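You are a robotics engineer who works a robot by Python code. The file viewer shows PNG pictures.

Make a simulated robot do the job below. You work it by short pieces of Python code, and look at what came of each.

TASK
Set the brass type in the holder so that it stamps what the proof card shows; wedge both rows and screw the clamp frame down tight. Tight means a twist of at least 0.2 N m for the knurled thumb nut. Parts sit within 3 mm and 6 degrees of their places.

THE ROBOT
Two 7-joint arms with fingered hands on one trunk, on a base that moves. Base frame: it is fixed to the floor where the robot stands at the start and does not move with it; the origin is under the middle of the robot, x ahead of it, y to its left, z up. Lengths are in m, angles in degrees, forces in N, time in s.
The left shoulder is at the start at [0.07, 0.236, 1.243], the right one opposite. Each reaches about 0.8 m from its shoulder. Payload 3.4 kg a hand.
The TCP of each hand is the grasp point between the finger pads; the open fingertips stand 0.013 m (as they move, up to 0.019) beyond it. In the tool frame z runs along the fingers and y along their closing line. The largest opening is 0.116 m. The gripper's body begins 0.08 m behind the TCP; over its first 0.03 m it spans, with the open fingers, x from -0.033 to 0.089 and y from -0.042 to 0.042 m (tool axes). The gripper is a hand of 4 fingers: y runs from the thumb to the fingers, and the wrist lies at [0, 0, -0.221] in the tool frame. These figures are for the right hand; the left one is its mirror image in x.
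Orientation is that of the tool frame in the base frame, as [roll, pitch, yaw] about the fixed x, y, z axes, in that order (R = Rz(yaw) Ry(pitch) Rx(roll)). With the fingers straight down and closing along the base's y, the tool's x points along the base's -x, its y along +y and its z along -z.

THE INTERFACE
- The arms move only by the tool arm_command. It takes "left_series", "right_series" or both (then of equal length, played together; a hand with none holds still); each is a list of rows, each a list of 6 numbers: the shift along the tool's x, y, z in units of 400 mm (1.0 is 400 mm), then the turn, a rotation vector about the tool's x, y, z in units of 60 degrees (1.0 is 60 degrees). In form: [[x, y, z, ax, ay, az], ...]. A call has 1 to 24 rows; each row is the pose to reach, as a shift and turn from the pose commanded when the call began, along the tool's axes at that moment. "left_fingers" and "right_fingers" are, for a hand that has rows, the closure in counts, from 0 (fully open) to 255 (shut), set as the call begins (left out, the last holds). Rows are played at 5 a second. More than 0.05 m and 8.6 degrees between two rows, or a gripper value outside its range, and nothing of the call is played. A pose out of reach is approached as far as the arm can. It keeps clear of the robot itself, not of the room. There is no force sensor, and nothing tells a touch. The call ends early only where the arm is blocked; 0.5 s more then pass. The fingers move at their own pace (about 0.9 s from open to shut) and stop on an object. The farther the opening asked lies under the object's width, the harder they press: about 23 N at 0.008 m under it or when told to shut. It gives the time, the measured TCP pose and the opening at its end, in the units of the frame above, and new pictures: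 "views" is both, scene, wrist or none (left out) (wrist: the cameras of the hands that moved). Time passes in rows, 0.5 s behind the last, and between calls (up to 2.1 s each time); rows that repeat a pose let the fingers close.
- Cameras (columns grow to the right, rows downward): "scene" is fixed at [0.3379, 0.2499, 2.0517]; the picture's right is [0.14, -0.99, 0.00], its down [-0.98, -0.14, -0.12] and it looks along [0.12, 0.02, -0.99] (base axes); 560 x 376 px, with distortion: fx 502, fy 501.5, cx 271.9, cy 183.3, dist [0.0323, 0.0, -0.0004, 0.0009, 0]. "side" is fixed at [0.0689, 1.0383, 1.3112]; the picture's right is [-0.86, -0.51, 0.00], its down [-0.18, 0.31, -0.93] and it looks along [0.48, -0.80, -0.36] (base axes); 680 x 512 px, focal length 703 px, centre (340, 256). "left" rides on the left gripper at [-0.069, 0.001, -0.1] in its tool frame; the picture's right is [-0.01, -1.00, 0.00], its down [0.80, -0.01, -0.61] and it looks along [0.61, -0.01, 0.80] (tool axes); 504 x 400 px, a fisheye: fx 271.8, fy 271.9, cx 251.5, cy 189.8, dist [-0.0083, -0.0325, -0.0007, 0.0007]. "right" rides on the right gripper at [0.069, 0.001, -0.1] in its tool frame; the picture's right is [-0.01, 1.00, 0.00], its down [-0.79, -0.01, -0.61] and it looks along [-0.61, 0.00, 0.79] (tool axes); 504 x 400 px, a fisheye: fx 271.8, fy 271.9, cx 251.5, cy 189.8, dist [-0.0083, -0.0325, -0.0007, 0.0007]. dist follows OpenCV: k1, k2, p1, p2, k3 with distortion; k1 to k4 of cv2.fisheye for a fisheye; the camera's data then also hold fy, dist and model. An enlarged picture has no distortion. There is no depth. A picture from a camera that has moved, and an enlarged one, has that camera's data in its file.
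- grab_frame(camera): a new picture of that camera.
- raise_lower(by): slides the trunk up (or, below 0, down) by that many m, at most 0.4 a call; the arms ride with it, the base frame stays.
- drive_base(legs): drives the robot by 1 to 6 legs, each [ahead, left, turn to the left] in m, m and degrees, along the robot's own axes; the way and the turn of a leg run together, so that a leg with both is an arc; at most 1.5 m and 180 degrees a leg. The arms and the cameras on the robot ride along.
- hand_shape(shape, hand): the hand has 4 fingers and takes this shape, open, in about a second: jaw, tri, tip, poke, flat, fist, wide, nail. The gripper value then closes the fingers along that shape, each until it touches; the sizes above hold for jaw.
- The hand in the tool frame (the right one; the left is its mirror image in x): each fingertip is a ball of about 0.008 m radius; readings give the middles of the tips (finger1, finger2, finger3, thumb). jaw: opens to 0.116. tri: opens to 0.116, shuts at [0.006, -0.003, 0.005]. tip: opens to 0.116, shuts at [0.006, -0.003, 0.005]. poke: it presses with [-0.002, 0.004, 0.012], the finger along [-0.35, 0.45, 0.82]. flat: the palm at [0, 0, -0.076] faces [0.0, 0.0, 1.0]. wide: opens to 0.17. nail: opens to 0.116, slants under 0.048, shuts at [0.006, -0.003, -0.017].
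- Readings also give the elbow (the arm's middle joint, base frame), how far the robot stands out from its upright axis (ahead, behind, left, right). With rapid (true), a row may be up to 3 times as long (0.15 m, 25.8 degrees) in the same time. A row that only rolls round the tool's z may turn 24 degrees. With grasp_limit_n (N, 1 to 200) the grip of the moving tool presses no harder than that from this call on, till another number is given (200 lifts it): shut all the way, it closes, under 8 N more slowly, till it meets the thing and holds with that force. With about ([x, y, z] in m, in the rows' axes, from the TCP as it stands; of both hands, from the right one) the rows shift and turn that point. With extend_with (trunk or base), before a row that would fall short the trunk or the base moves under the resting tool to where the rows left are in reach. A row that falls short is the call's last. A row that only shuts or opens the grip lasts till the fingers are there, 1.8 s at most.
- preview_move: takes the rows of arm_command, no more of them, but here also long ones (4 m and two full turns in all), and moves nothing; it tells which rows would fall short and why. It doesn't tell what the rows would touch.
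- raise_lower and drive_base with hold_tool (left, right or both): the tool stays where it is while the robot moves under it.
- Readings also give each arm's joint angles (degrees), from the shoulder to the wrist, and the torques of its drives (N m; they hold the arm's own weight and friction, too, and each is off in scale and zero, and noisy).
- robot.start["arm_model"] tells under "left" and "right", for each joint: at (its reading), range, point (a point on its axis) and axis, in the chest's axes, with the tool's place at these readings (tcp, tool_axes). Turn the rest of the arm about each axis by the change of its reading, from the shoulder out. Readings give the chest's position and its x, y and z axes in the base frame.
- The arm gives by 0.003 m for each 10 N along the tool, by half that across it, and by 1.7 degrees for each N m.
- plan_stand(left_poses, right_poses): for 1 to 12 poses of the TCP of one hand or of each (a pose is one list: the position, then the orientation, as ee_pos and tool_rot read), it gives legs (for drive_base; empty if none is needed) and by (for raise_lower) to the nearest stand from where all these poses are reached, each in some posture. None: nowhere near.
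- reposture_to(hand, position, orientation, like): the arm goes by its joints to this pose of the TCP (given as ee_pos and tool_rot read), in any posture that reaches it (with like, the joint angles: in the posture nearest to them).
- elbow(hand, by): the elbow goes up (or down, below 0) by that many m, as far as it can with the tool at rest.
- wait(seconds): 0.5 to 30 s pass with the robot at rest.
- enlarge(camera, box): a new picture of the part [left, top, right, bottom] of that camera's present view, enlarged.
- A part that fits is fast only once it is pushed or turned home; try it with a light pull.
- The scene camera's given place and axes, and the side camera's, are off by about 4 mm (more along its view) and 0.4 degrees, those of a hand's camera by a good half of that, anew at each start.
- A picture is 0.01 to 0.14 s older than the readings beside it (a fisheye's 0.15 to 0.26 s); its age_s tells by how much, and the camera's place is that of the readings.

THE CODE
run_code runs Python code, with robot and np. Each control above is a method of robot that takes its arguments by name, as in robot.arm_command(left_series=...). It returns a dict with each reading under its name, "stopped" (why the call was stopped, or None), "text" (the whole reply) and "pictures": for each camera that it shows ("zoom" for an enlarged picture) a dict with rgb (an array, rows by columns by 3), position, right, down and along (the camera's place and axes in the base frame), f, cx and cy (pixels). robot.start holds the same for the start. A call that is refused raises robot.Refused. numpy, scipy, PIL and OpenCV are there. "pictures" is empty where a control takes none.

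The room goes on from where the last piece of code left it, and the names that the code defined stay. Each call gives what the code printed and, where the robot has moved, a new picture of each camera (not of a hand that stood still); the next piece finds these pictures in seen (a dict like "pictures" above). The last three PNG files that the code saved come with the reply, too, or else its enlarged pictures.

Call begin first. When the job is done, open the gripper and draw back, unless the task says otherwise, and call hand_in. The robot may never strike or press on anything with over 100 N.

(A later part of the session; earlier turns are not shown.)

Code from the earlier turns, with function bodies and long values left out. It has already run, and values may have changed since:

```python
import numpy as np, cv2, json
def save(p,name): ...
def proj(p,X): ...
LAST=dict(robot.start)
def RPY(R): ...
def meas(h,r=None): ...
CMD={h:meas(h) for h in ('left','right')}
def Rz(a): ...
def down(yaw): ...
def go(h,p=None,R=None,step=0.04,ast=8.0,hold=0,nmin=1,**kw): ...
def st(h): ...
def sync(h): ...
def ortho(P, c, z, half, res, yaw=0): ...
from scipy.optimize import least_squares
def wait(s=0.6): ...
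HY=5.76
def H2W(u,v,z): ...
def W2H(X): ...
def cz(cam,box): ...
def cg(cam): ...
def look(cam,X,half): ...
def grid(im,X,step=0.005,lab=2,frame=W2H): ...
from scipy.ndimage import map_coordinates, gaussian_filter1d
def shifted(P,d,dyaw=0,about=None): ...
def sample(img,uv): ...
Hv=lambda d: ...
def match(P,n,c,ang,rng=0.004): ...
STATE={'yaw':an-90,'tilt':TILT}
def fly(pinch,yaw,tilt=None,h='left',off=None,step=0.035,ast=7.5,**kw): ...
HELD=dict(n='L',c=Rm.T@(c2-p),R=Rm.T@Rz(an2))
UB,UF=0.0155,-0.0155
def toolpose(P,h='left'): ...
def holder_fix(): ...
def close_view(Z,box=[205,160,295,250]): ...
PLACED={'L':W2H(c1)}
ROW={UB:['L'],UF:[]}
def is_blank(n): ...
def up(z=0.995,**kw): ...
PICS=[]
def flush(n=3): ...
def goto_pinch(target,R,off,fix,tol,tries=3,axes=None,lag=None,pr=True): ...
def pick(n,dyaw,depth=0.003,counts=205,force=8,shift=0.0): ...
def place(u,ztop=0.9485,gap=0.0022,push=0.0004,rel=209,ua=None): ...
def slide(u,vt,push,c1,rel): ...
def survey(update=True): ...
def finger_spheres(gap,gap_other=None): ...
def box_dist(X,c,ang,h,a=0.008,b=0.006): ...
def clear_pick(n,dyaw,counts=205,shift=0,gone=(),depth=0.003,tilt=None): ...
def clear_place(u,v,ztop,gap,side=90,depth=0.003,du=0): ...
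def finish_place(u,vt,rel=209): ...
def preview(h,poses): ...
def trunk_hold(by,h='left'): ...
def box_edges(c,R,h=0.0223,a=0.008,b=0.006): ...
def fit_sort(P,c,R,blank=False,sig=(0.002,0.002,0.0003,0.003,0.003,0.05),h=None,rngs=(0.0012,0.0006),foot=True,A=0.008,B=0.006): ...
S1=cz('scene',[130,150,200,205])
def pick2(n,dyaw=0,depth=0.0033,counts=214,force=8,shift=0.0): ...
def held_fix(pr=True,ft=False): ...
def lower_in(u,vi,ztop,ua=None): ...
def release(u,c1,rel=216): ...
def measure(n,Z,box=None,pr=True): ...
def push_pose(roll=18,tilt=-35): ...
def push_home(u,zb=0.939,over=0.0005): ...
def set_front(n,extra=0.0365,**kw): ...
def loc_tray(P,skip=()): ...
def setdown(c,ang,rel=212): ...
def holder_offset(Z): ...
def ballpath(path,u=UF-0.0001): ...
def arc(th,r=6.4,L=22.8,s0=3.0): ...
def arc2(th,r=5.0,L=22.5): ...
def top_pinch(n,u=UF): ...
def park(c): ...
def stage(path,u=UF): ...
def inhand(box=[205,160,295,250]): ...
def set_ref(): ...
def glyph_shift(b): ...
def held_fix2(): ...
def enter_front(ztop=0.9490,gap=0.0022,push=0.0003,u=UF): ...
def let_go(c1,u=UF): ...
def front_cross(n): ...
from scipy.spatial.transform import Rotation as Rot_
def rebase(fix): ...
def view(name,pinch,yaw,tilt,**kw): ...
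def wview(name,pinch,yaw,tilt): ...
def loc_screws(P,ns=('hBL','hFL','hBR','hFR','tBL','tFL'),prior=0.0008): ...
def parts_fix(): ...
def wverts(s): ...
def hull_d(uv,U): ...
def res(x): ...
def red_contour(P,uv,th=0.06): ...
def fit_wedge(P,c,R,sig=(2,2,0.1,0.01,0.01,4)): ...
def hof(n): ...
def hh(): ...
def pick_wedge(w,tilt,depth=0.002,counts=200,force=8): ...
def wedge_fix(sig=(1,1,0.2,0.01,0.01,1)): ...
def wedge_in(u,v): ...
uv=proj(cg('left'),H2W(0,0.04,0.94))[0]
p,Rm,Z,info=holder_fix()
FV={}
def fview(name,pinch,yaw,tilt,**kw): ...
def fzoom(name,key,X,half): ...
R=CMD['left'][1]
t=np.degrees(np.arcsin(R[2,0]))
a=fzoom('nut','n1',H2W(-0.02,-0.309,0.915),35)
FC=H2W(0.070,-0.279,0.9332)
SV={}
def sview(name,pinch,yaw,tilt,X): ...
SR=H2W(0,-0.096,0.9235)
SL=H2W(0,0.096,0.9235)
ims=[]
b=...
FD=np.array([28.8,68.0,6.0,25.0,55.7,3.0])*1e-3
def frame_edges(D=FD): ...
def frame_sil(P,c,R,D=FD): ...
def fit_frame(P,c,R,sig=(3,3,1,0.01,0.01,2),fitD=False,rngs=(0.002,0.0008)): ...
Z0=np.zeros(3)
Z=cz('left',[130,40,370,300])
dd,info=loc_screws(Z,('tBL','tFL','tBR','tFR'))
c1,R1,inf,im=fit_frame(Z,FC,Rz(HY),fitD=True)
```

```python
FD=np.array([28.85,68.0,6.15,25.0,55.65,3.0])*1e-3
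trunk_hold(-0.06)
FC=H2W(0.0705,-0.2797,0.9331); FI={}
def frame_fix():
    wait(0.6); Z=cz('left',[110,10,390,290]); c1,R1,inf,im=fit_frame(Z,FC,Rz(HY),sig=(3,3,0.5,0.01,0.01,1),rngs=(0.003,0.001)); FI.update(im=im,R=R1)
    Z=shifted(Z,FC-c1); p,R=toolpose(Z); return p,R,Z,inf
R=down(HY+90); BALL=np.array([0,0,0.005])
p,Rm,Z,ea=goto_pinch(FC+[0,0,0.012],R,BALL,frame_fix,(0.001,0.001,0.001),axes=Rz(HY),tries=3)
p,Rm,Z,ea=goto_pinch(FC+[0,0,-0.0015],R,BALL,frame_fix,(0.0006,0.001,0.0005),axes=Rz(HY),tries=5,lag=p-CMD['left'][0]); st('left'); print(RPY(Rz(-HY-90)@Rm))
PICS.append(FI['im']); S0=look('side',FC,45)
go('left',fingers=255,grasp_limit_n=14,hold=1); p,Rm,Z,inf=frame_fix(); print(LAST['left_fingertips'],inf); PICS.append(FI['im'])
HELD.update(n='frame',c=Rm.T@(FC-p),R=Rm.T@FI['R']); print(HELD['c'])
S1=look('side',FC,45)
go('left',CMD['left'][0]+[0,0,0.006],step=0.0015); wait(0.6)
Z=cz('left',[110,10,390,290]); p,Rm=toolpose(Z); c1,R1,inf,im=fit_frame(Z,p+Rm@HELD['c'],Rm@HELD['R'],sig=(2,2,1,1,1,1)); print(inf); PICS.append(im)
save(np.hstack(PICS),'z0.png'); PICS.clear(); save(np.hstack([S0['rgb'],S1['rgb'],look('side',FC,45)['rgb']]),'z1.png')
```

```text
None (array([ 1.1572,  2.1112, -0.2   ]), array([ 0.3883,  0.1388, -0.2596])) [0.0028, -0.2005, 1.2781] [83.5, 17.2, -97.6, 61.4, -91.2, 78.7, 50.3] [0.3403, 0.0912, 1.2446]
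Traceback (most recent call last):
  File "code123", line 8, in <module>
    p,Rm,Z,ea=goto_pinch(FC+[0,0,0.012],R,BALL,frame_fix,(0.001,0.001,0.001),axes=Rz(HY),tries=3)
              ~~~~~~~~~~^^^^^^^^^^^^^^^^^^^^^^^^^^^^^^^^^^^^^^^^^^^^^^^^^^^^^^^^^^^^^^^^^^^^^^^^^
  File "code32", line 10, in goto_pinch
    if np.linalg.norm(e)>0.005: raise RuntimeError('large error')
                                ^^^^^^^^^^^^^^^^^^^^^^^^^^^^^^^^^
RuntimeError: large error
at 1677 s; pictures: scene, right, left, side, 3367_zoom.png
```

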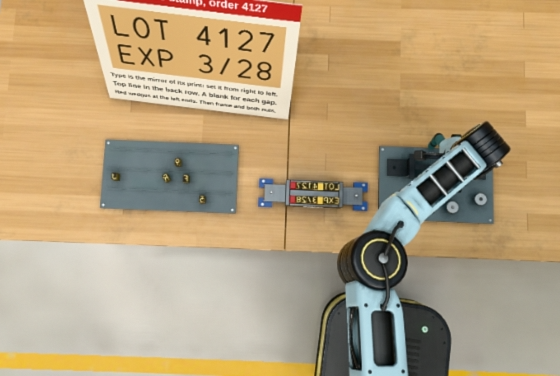

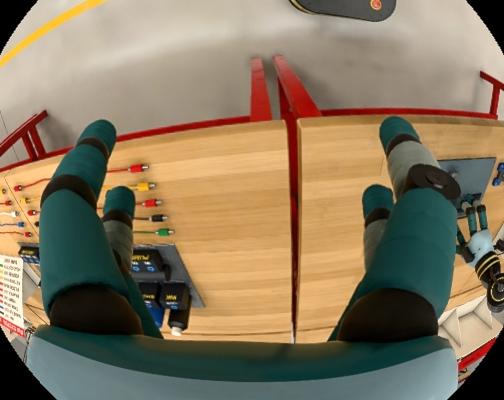

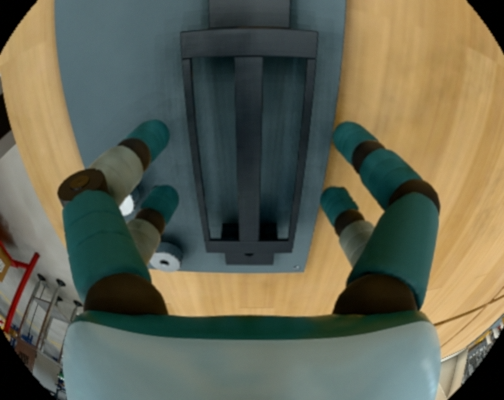

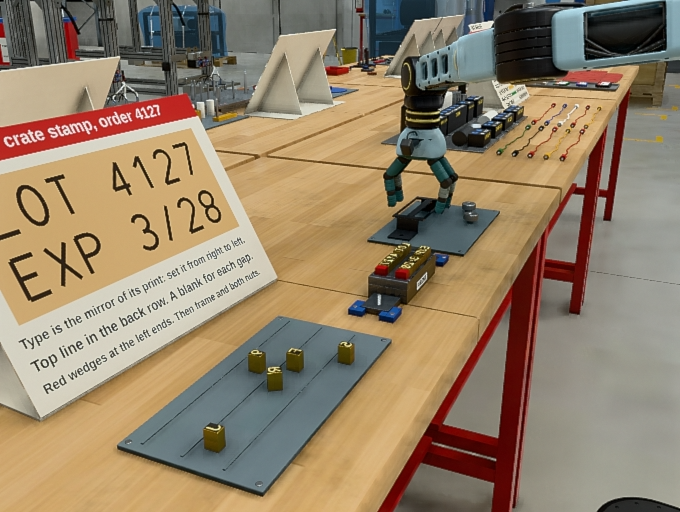

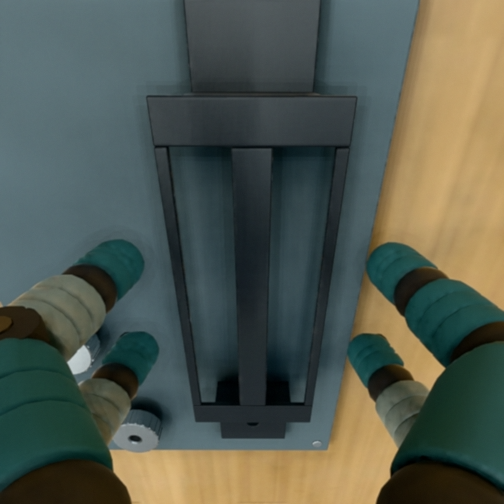

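```python
st('left'); p,Rm,Z,inf=frame_fix(); print(inf,Hv(p-CMD['left'][0]),Hv(p-meas('left')[0]),RPY(Rz(-HY-90)@Rm)); save(cv2.resize(FI['im'],None,fx=2,fy=2),'z0.png')
```

```text
left t 1676.6 pos [ 0.5729 -0.0991  0.9473] yaw 95.3 err [ 0.7  3.3 -2.8] [ 0.3  0.  -0.5] gap 0.0757 J [82.1, 16.7, -98.1, 60.1, -91.8, 77.4, 49.8]
{'x': array([-0.21,  1.07, -0.16,  0.  ,  0.  ,  0.  ]), 'D': None, 'n': 119} [ 1.17  3.26 -3.8 ] [ 0.15  0.09 -1.1 ] [179.9441   0.3865 179.6943]
at 1677 s; pictures: scene, side, z0.png
```

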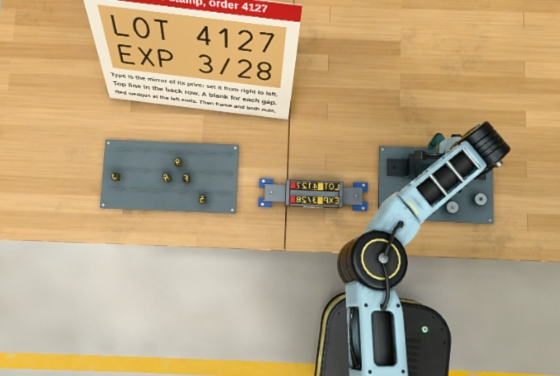

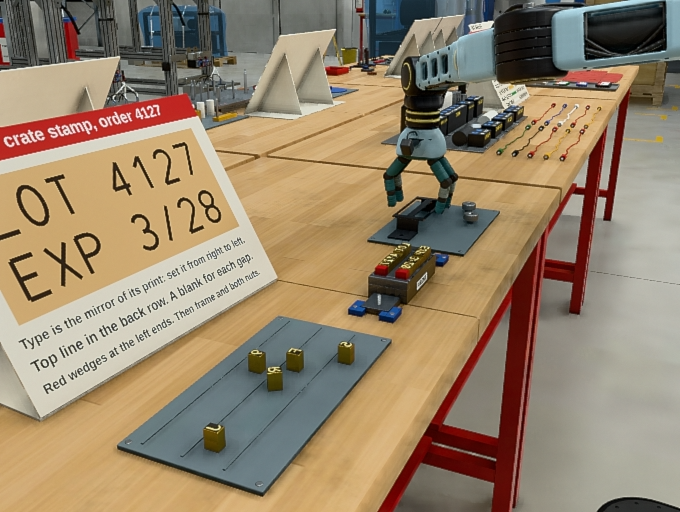

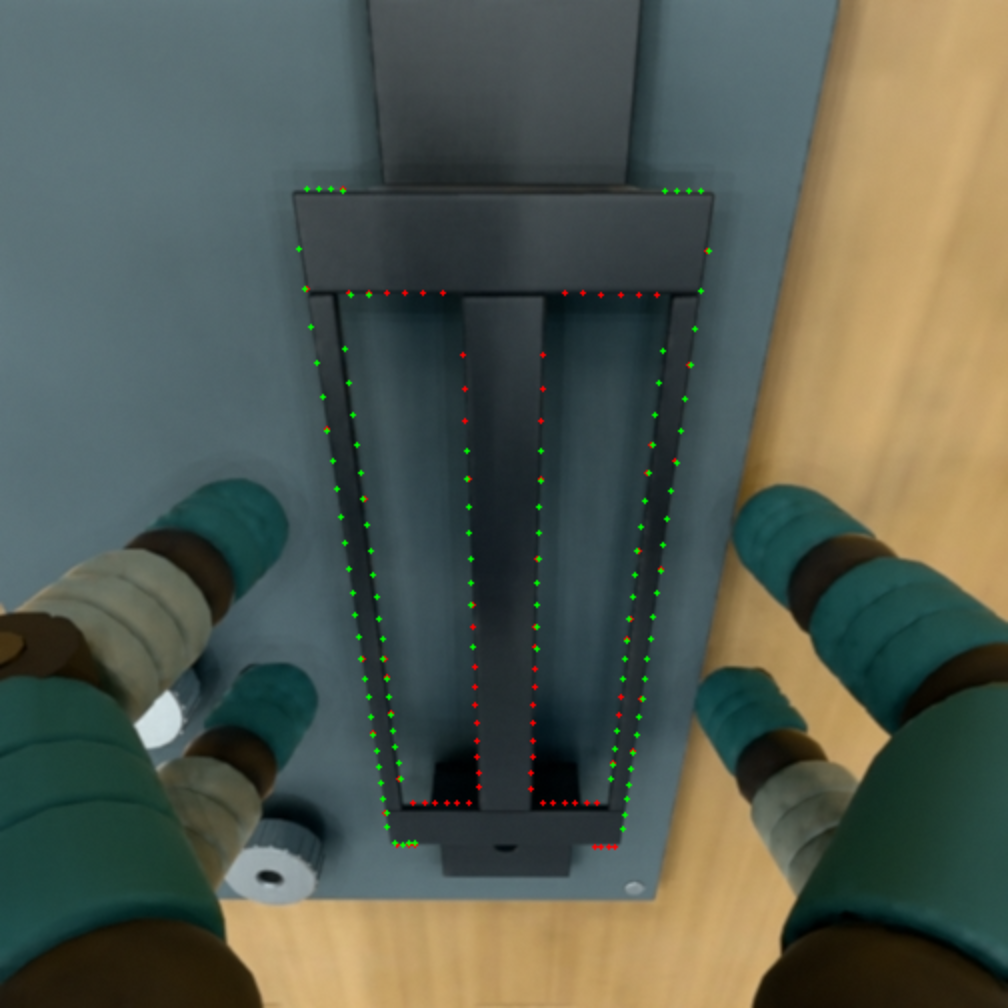

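```python
CMD['left']=(p.copy(),Rm.copy())
p,Rm,Z,ea=goto_pinch(FC+[0,0,-0.0015],R,BALL,frame_fix,(0.0006,0.001,0.0005),axes=Rz(HY),tries=5); st('left'); print(RPY(Rz(-HY-90)@Rm))
PICS.append(FI['im']); S0=look('side',FC,45)
go('left',fingers=255,grasp_limit_n=14,hold=1); p,Rm,Z,inf=frame_fix(); print(LAST['left_fingertips'],inf); PICS.append(FI['im'])
HELD.update(n='frame',c=Rm.T@(FC-p),R=Rm.T@FI['R']); print(HELD['c'])
S1=look('side',FC,45)
go('left',CMD['left'][0]+[0,0,0.006],step=0.0015); wait(0.6)
Z=cz('left',[110,10,390,290]); p,Rm=toolpose(Z); c1,R1,inf,im=fit_frame(Z,p+Rm@HELD['c'],Rm@HELD['R'],sig=(2,2,1,1,1,1)); print(inf); PICS.append(im)
save(np.hstack(PICS),'z0.png'); PICS.clear(); save(np.hstack([S0['rgb'],S1['rgb'],look('side',FC,45)['rgb']]),'z1.png')
```

```text
err [ 0.4  0.9 -0.2] tries 4 {'x': array([ 0.01, -0.5 ,  0.1 ,  0.  ,  0.  , -0.11]), 'D': None, 'n': 128}
left t 1681.6 pos [ 0.5718 -0.1014  0.9378] yaw 96.0 err [ 0.1 -0.5  3.2] [-0.1 -0.   0.2] gap 0.0757 J [81.0, 16.2, -98.2, 59.2, -92.0, 76.2, 50.0]
[ 179.9619   -0.1463 -179.8934]
[[-0.0191, 0.0363, 0.0053], [0.0186, 0.0353, 0.0057], [0.0187, -0.0334, 0.0051], [-0.019, -0.0329, 0.0034]] {'x': array([-1.07, -0.35,  0.02,  0.  ,  0.  ,  0.3 ]), 'D': None, 'n': 108}
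[0.0008 0.0015 0.003 ]
{'x': array([-0.02, -0.05, -0.07,  0.39, -0.04, -0.01]), 'D': None, 'n': 115}
at 1686 s; pictures: scene, left, side, z0.png
```

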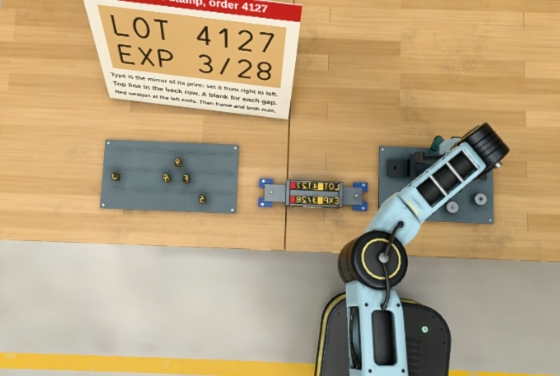

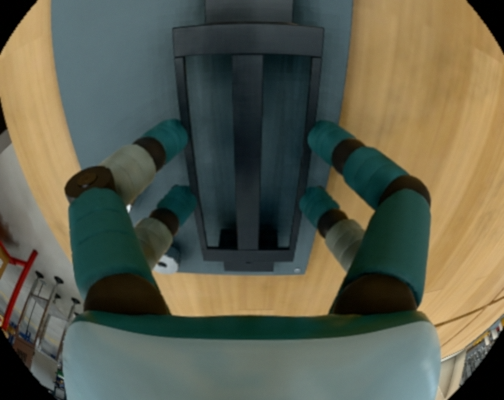

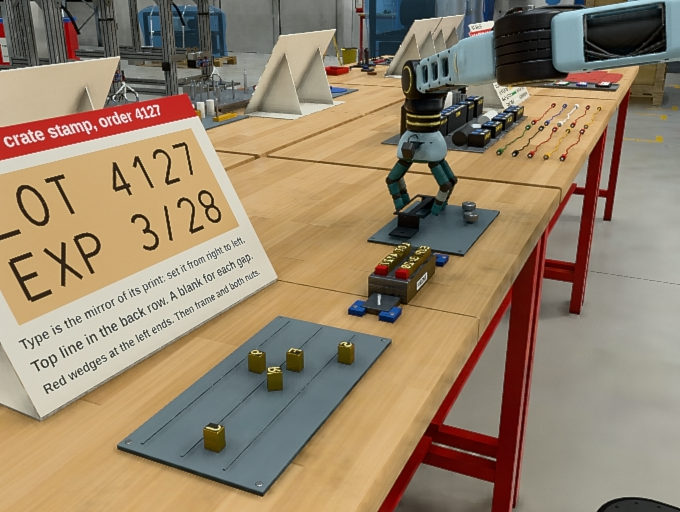

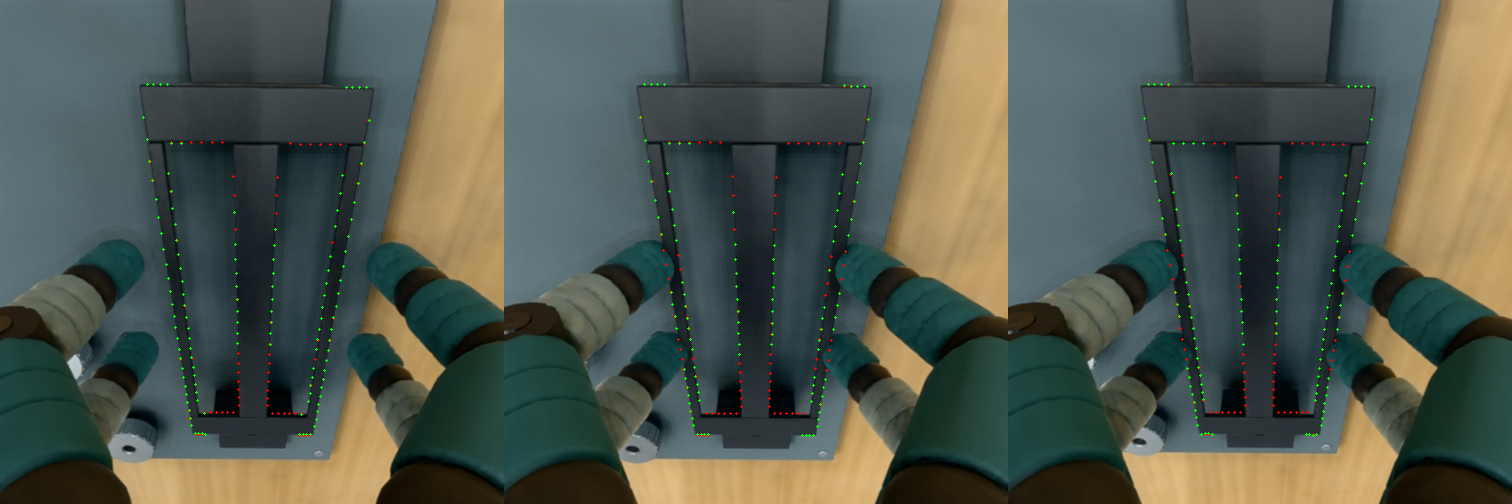

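```python
go('left',CMD['left'][0]+[0,0,0.065],step=0.008)
go('left',H2W(0.07,0.0,1.005),step=0.015); wait(0.6)
Z=cz('left',[110,10,390,290]); p,Rm=toolpose(Z); c1,R1,inf,im=fit_frame(Z,p+Rm@HELD['c'],Rm@HELD['R'],sig=(2,2,0.5,0.5,0.5,1)); print(inf); PICS.append(im)
HELD.update(c=Rm.T@(c1-p),R=Rm.T@R1); print(HELD['c'],RPY(down(90)@HELD['R']))
RF=Rz(HY+0.05)@HELD['R'].T
go('left',H2W(0.0002,0,0.995)-RF@HELD['c'],RF,step=0.012)
p,Rm,Z,info=holder_fix(); print(info,(W2H(p+Rm@HELD['c'])*1000).round(1),RPY(Rz(-HY)@Rm@HELD['R']).round(2),Hv(p-CMD['left'][0])); PICS.append(Z['rgb'])
save(np.hstack(PICS),'z0.png'); PICS.clear(); save(look('side',H2W(0,0.03,0.945),60),'z1.png')
```

```text
{'x': array([-0.02,  0.01, -0.03,  0.51,  0.08,  0.03]), 'D': None, 'n': 130}
[0.0008 0.0015 0.003 ] [0.6745 0.0072 0.2199]
{'n': 106.0, 'nend': 3.0} [  0.1  -1.4 998.5] [ 0.12 -0.2   0.46] [-0.12 -1.41  3.49]
at 1696 s; pictures: scene, left, side, z0.png, z1.png
```

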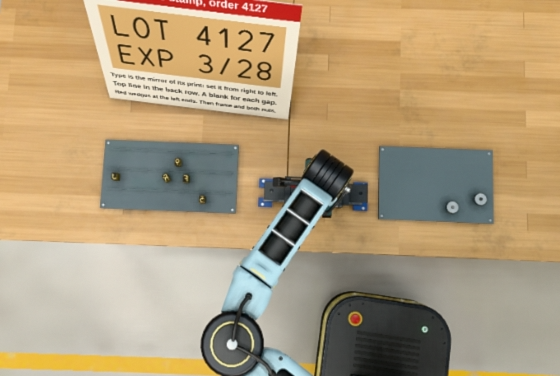

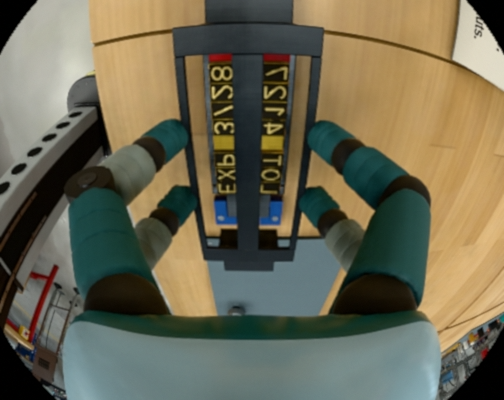

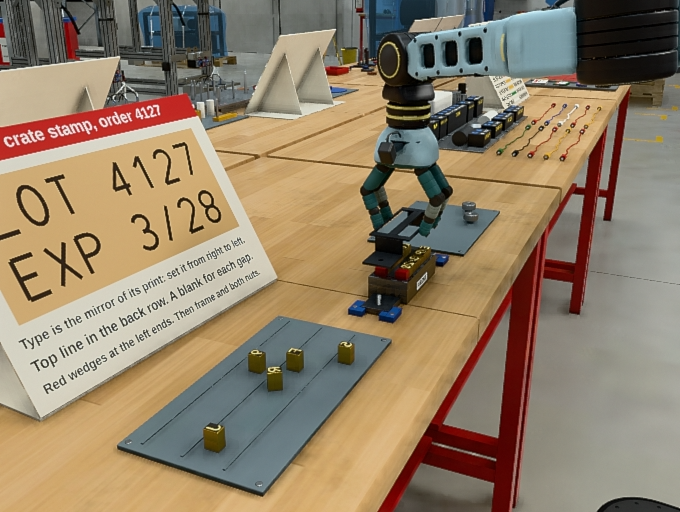

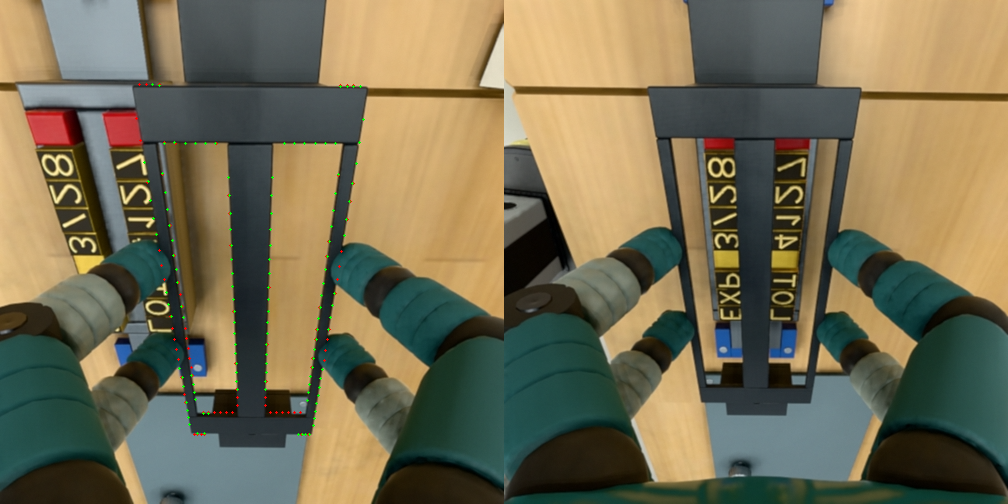

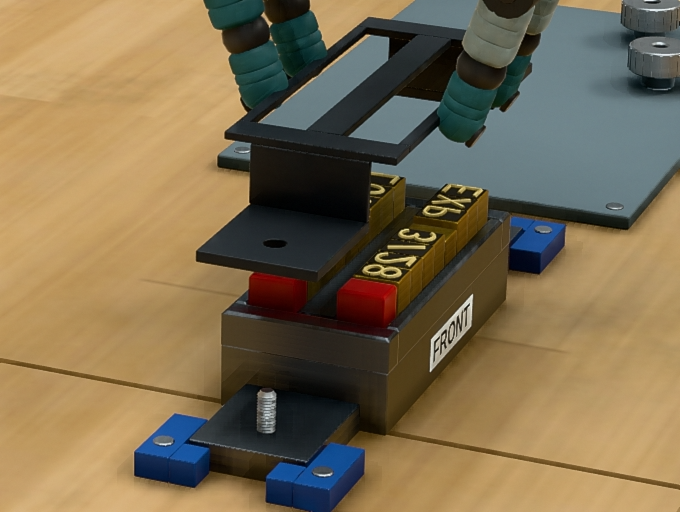

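```python
GL={n:PLACED[n].copy() for n in PLACED if n[0]!='b'}; GL['3'][1]=-0.001; GL['/'][1]=0.011
for n in ('L','O','T','4','1','2a','7'): GL[n][1]=min(GL[n][1],-0.0487+0.0121*ROW[UB].index(n))
def type_fix():
    wait(0.6); Z=cz('left',[150,40,350,240]); ob=[]; ab=np.array(Z['position'])
    for n,q in GL.items():
        c=H2W(q[0],q[1],0.9453); uv=proj(Z,c)[0]
        if not(25<uv[0]<479 and 25<uv[1]<479): continue
        X,s=match(Z,n,c,HY,rng=0.003)
        if s>0.8: ob.append((n,c,X-ab))
    def res(x):
        o=ab+x[:3]*1e-3; r=[]
        for n,c,d in ob:
            d=Rz(x[3])@d; e=Rz(-HY)@(o+d*(c[2]-o[2])/d[2]-c); r+=[e[0]/0.00025,e[1]/(0.0002 if GL[n][0]<0 else 0.0004)]
        return np.r_[r,x[:3]/0.8,x[3]/0.15]
    s=least_squares(res,np.zeros(4),loss='soft_l1'); Z=shifted(Z,s.x[:3]*1e-3,s.x[3],ab); p,R=toolpose(Z)
    return p,R,Z,dict(n=len(ob),x=s.x.round(2),rms=round(float(np.sqrt(np.mean(s.fun[:-4]**2))),2))
def fstate(p,Rm):
    c=p+Rm@HELD['c']; Rf=Rm@HELD['R']
    print('   c',(W2H(c)*1000).round(1),'rpy',RPY(Rz(-HY)@Rf).round(2),'holes',[(W2H(c+Rf@[0,s*0.096,-0.0273])*1000).round(1) for s in (1,-1)],'lag',Hv(p-CMD['left'][0]))
def frame_servo(z,tol=(0.0003,0.0003,0.001),ayaw=0.15,tries=6):
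    for k in range(tries):
        p,Rm,Z,info=type_fix(); c=W2H(p+Rm@HELD['c']); e=np.array([0.0002,-0.0001,z])-c; ey=0.05-RPY(Rz(-HY)@Rm@HELD['R'])[2]; print(info,end=''); fstate(p,Rm)
        if np.all(np.abs(e)<=tol) and abs(ey)<ayaw: break
        if k==tries-1: break
        g=np.array([0.7,0.7,1.0]); go('left',CMD['left'][0]+Rz(HY)@(e*g),Rz(ey*0.7)@CMD['left'][1],step=0.005)
    return p,Rm,Z
p,Rm,Z=frame_servo(0.975,tol=(0.001,0.001,0.002),ayaw=0.3)
p,Rm,Z=frame_servo(0.9645)
save(Z,'z0.png'); save(look('side',H2W(0,0.07,0.93),35),'z1.png')
```

```text
{'n': 13, 'x': array([-0.02,  0.37, -0.83, -0.03]), 'rms': 1.01}   c [ -0.8  -0.3 998. ] rpy [ 0.12 -0.19  0.41] holes [array([ -1.4,  95.8, 970.9]), array([ -0. , -96.2, 970.6])] lag [-1.04 -0.25  3.06]
{'n': 14, 'x': array([-0.95, -0.29,  1.18, -0.09]), 'rms': 0.97}   c [ -0.9  -0.4 974.7] rpy [ 0.19 -0.01 -0.16] holes [array([ -0.6,  95.7, 947.7]), array([ -1.2, -96.3, 947.1])] lag [-1.82 -0.51  2.73]
{'n': 14, 'x': array([-0.78, -0.25,  1.17, -0.07]), 'rms': 0.98}   c [ -0.6  -0.4 974.2] rpy [ 0.18 -0.01 -0.14] holes [array([ -0.4,  95.7, 947.2]), array([ -0.8, -96.3, 946.6])] lag [-2.3  -0.71  1.91]
{'n': 14, 'x': array([-0.91, -0.26,  1.21, -0.07]), 'rms': 1.02}   c [ -0.6  -0.4 974.2] rpy [ 0.18 -0.02 -0.14] holes [array([ -0.4,  95.7, 947.2]), array([ -0.9, -96.3, 946.6])] lag [-2.33 -0.71  1.95]
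{'n': 14, 'x': array([-0.05, -0.58,  1.05, -0.04]), 'rms': 0.95}   c [  1.   -1.2 963.8] rpy [ 0.11  0.07 -0.12] holes [array([  1.1,  94.8, 936.7]), array([  0.7, -97.2, 936.4])] lag [-1.31 -1.74  1.29]
{'n': 14, 'x': array([-0.94, -0.01, -0.24, -0.01]), 'rms': 1.0}   c [  1.   -0.2 964.6] rpy [ 0.17 -0.01  0.32] holes [array([  0.5,  95.9, 937.6]), array([  1.6, -96.1, 937. ])] lag [-0.72 -1.47  1.37]
{'n': 14, 'x': array([ 0.27, -0.36, -0.05, -0.08]), 'rms': 1.01}   c [  0.2  -0.2 964. ] rpy [0.14 0.08 0.42] holes [array([ -0.5,  95.9, 936.9]), array([  0.9, -96.1, 936.5])] lag [-0.96 -1.53  0.87]
{'n': 14, 'x': array([ 0.08, -0.7 , -0.17, -0.08]), 'rms': 0.97}   c [  0.5  -0.1 965.2] rpy [ 0.1   0.19 -0.08] holes [array([  0.6,  95.9, 938.1]), array([  0.3, -96.1, 937.8])] lag [-0.63 -1.53  1.59]
{'n': 14, 'x': array([ 0.4 , -0.34,  0.34,  0.01]), 'rms': 0.96}   c [ -0.1  -0.2 964.4] rpy [ 0.09  0.13 -0.19] holes [array([  0.1,  95.8, 937.2]), array([ -0.5, -96.2, 936.9])] lag [-1.04 -1.63  1.45]
at 1705 s; pictures: scene, left, side, z0.png, z1.png
```

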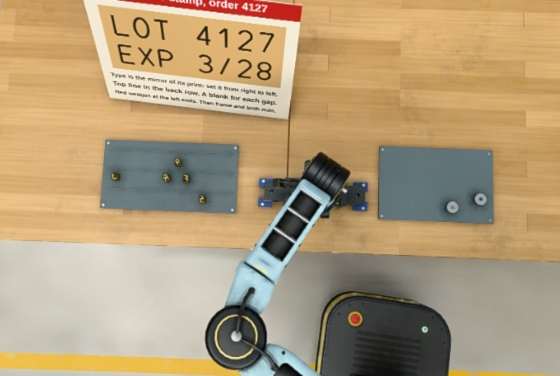

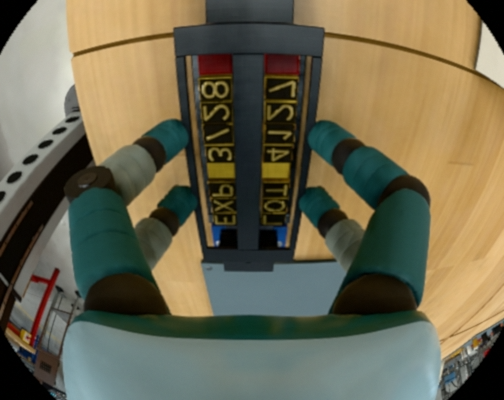

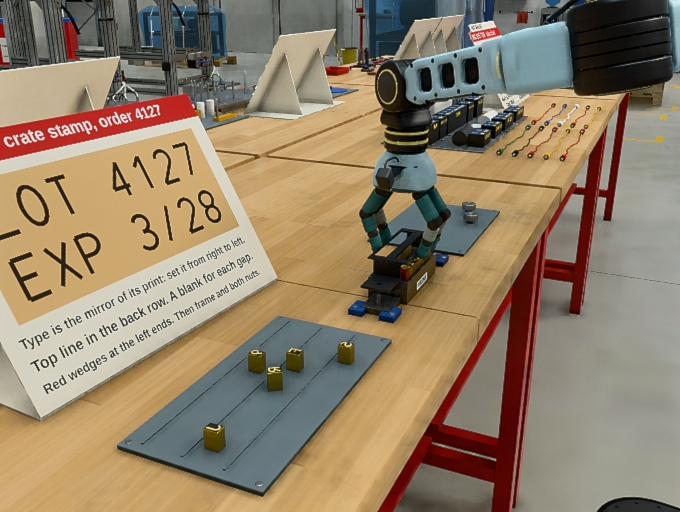

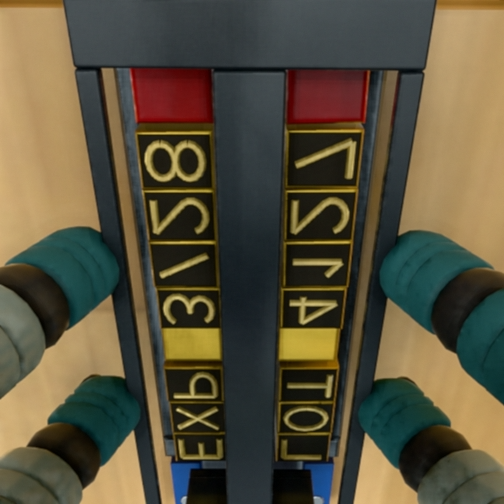

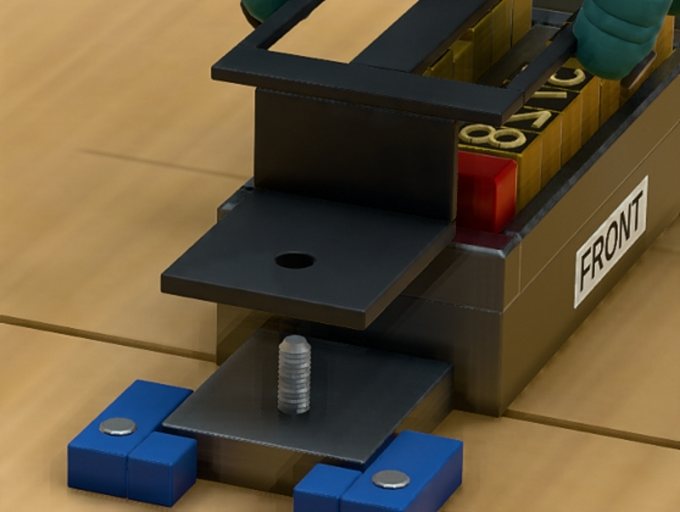

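```python
def frame_down(zs,p,Rm,lim=0.0022):
    lag0=p-CMD['left'][0]
    for z in zs:
        c=W2H(p+Rm@HELD['c']); e=np.array([0.0002,-0.0001,z])-c; ey=0.05-RPY(Rz(-HY)@Rm@HELD['R'])[2]
        go('left',CMD['left'][0]+Rz(HY)@(e*[0.5,0.5,1]),Rz(ey*0.4)@CMD['left'][1],step=0.0015)
        p,Rm,Z,info=type_fix(); print(info['n'],end=''); fstate(p,Rm)
        Z2=close_view(Z,[110,10,390,290]); c1,R1,inf,im=fit_frame(Z2,p+Rm@HELD['c'],Rm@HELD['R'],sig=(1,1,1,1,1,1),rngs=(0.001,0.0006)); print('      slip',inf['x'],inf['n'])
        PICS.append(look('side',H2W(0,0.07,0.925),35)['rgb'])
        if (p-CMD['left'][0]-lag0)[2]>lim or np.abs(inf['x'][:3]).max()>1.0 or np.abs(inf['x'][3:]).max()>1.3: print('resistance'); break
    return p,Rm,Z
p,Rm,Z=frame_down([0.958,0.9535],p,Rm)
flush(2)
```

```text
14   c [  0.9   0.  957.9] rpy [ 0.1   0.09 -0.12] holes [array([  1.1,  96. , 930.8]), array([  0.7, -96. , 930.5])] lag [-0.14 -1.47  1.39]
      slip [ 0.04 -0.1  -0.35 -0.37 -0.87 -0.16] 107
14   c [  0.2   0.8 953.2] rpy [ 0.15  0.18 -0.1 ] holes [array([  0.3,  96.9, 926.2]), array([ -0.1, -95.1, 925.7])] lag [-0.51 -0.65  1.12]
      slip [ 0.35 -0.07 -0.43 -0.33  0.77 -0.22] 79
at 1709 s; pictures: scene, left, side, z0.png
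```

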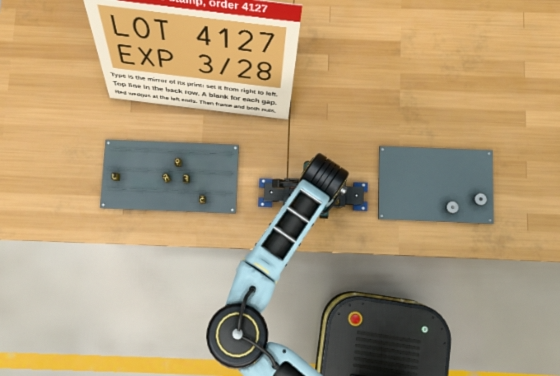

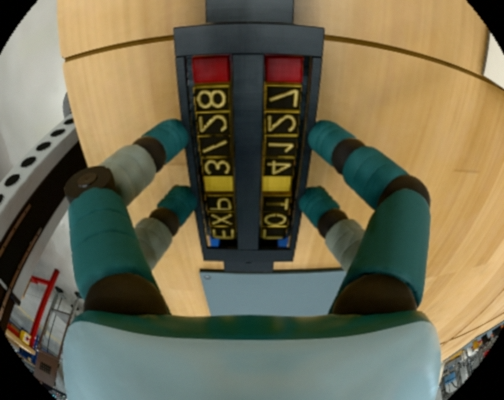

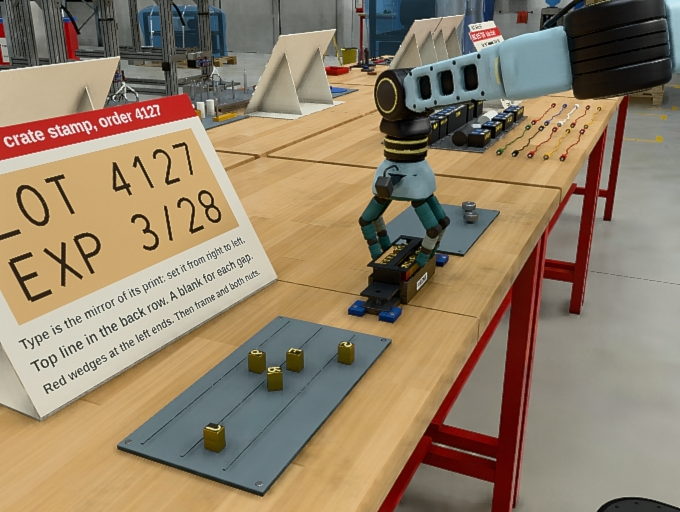

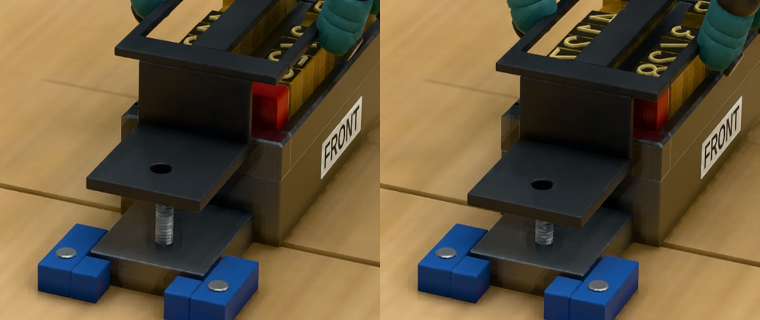

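```python
p,Rm,Z=frame_down([0.9505,0.947,0.943,0.9395],p,Rm)
flush(2)
```

```text
12   c [  0.5  -0.4 951.8] rpy [ 0.21  0.13 -0.13] holes [array([  0.6,  95.7, 924.8]), array([  0.2, -96.3, 924.1])] lag [-0.26 -1.41  2.37]
      slip [ 0.27 -0.36 -0.47  0.16  0.21 -0.2 ] 64
12   c [  0.7  -0.7 945.9] rpy [-0.21 -0.17  0.36] holes [array([  0.2,  95.2, 918.2]), array([  1.4, -96.8, 918.9])] lag [ 0.07 -1.8   1.25]
      slip [ 0.21 -1.   -0.5   0.25 -0.02 -0.24] 71
12   c [ -0.8  -0.5 942.8] rpy [-0.28 -0.23  0.32] holes [array([ -1.2,  95.4, 915. ]), array([ -0.1, -96.6, 916. ])] lag [-1.14 -1.88  1.04]
      slip [ 0.15 -0.12 -0.86 -0.36 -0.94 -0.14] 61
10   c [  0.6  -0.4 939. ] rpy [-0.24 -0.19  0.38] holes [array([  0. ,  95.5, 911.3]), array([  1.3, -96.5, 912.1])] lag [-0.28 -2.    0.54]
      slip [ 0.56 -0.05 -0.5  -0.2   1.57 -0.25] 86
resistance
at 1715 s; pictures: scene, left, side, z0.png
```

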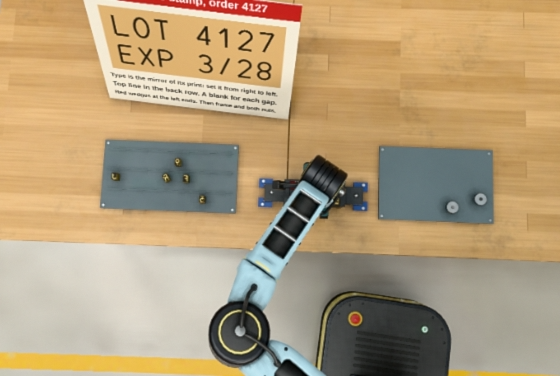

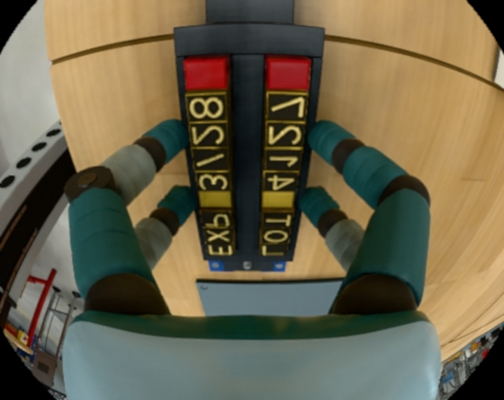

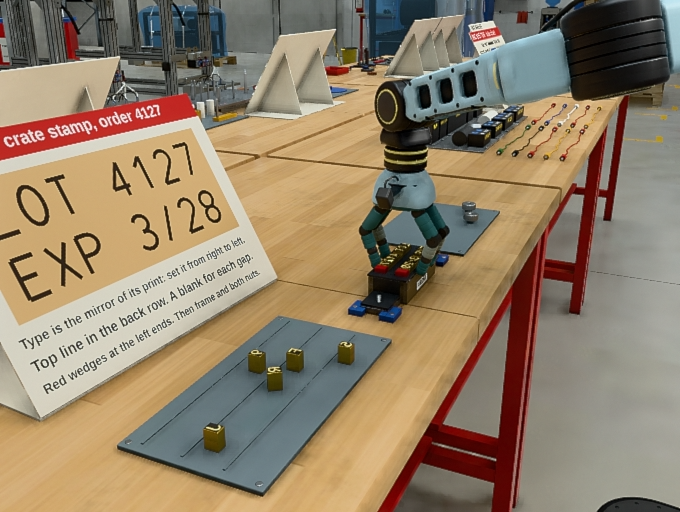

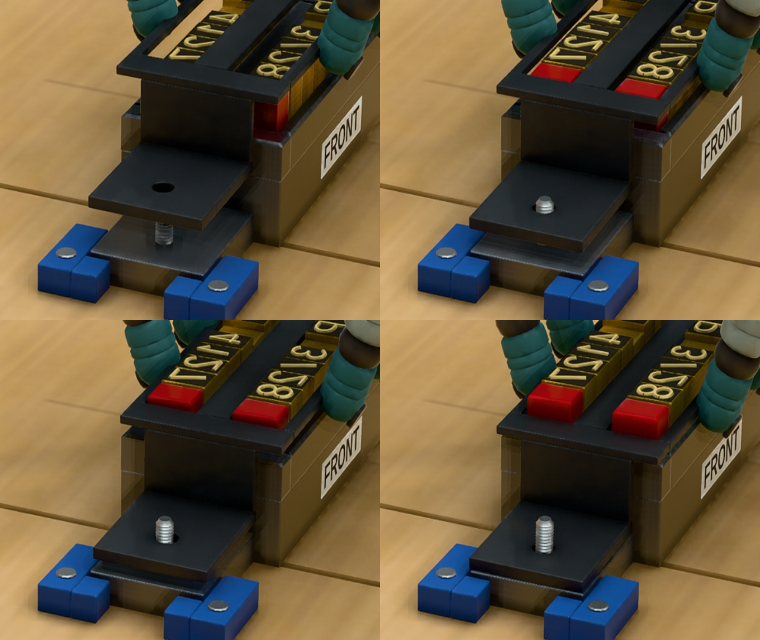

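```python
go('left',CMD['left'][0]+[0,0,-0.0018],step=0.001); p,Rm,Z,info=type_fix(); fstate(p,Rm); PICS.append(look('side',H2W(0,0.07,0.925),35)['rgb'])
go('left',fingers=255,grasp_limit_n=3,hold=1); go('left',fingers=95,hold=1); wait(0.4)
go('left',CMD['left'][0]+[0,0,0.05],step=0.01); wait(0.5); PICS.append(look('side',H2W(0,0.07,0.925),35)['rgb'])
STATE.update(yaw=HY+90,tilt=0); p,Rm,Z,info=type_fix(); CMD['left']=(p.copy(),Rm.copy())
fly(H2W(0.075,0.075,0.985),HY,5,fingers=0); wait(0.6); uv=proj(cg('left'),H2W(0,0.08,0.92))[0]; a=cz('left',[uv[0]-45,uv[1]-45,uv[0]+45,uv[1]+45])
fly(H2W(0.075,-0.075,0.985),HY,5); wait(0.6); uv=proj(cg('left'),H2W(0,-0.08,0.92))[0]; b=cz('left',[uv[0]-45,uv[1]-45,uv[0]+45,uv[1]+45])
save(np.hstack(PICS),'z0.png'); PICS.clear(); save(np.hstack([a['rgb'],b['rgb']]),'z1.png')
```

```text
c [  0.1  -0.5 938.4] rpy [-0.15 -0.11  0.04] holes [array([  0. ,  95.4, 910.9]), array([  0.2, -96.6, 911.4])] lag [-0.79 -2.09  1.75]
Traceback (most recent call last):
  File "code130", line 2, in <module>
    go('left',fingers=255,grasp_limit_n=3,hold=1); go('left',fingers=95,hold=1); wait(0.4)
                                                                                 ~~~~^^^^^
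  File "code12", line 5, in wait
    def wait(s=0.6): return upd(robot.wait(seconds=s))
                                ~~~~~~~~~~^^^^^^^^^^^
Refused: 0.4 is not a number from 0.5 to 30
at 1718 s; pictures: scene, left, side, 3475_zoom.png, 3477_zoom.png
```

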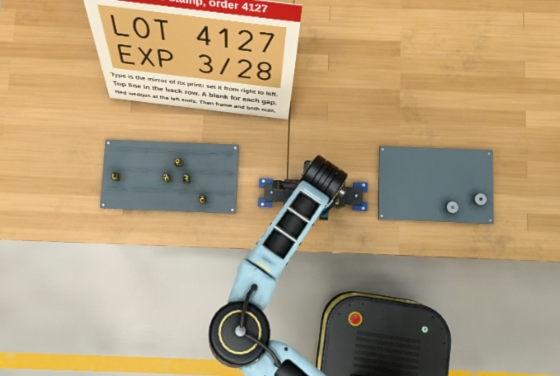

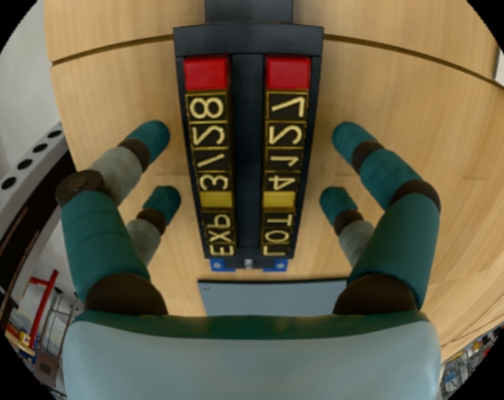

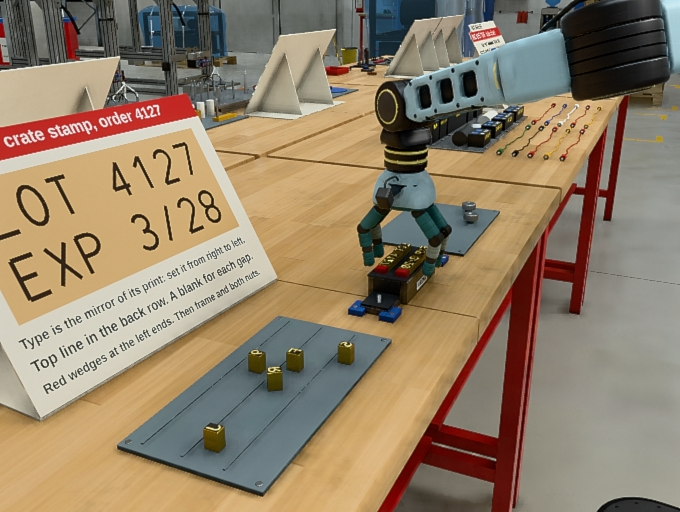

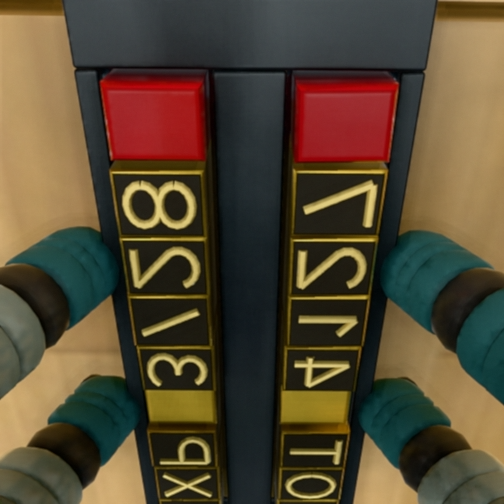

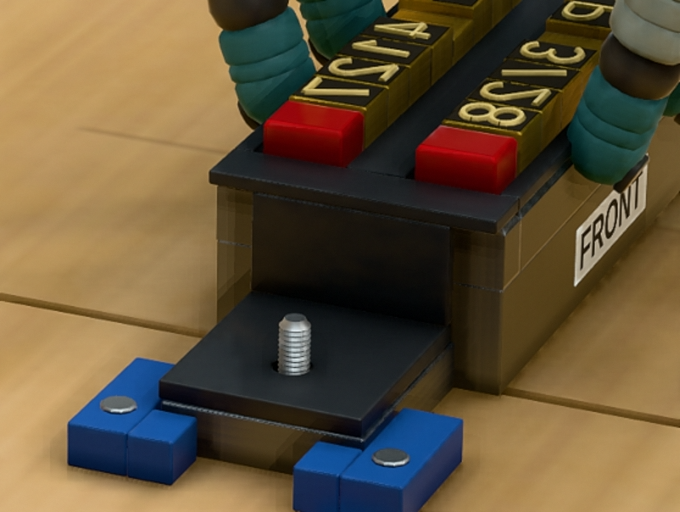

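```python
go('left',CMD['left'][0]+[0,0,0.05],step=0.01); wait(0.5); PICS.append(look('side',H2W(0,0.07,0.925),35)['rgb'])
STATE.update(yaw=HY+90,tilt=0); p,Rm,Z,info=type_fix(); CMD['left']=(p.copy(),Rm.copy())
fly(H2W(0.075,0.075,0.985),HY,5,fingers=0); wait(0.6); uv=proj(cg('left'),H2W(0,0.08,0.92))[0]; a=cz('left',[uv[0]-45,uv[1]-45,uv[0]+45,uv[1]+45])
fly(H2W(0.075,-0.075,0.985),HY,5); wait(0.6); uv=proj(cg('left'),H2W(0,-0.08,0.92))[0]; b=cz('left',[uv[0]-45,uv[1]-45,uv[0]+45,uv[1]+45])
save(np.hstack(PICS),'z0.png'); PICS.clear(); save(np.hstack([a['rgb'],b['rgb']]),'z1.png')
```

```text
at 1727 s; pictures: scene, left, side, z0.png, z1.png
```

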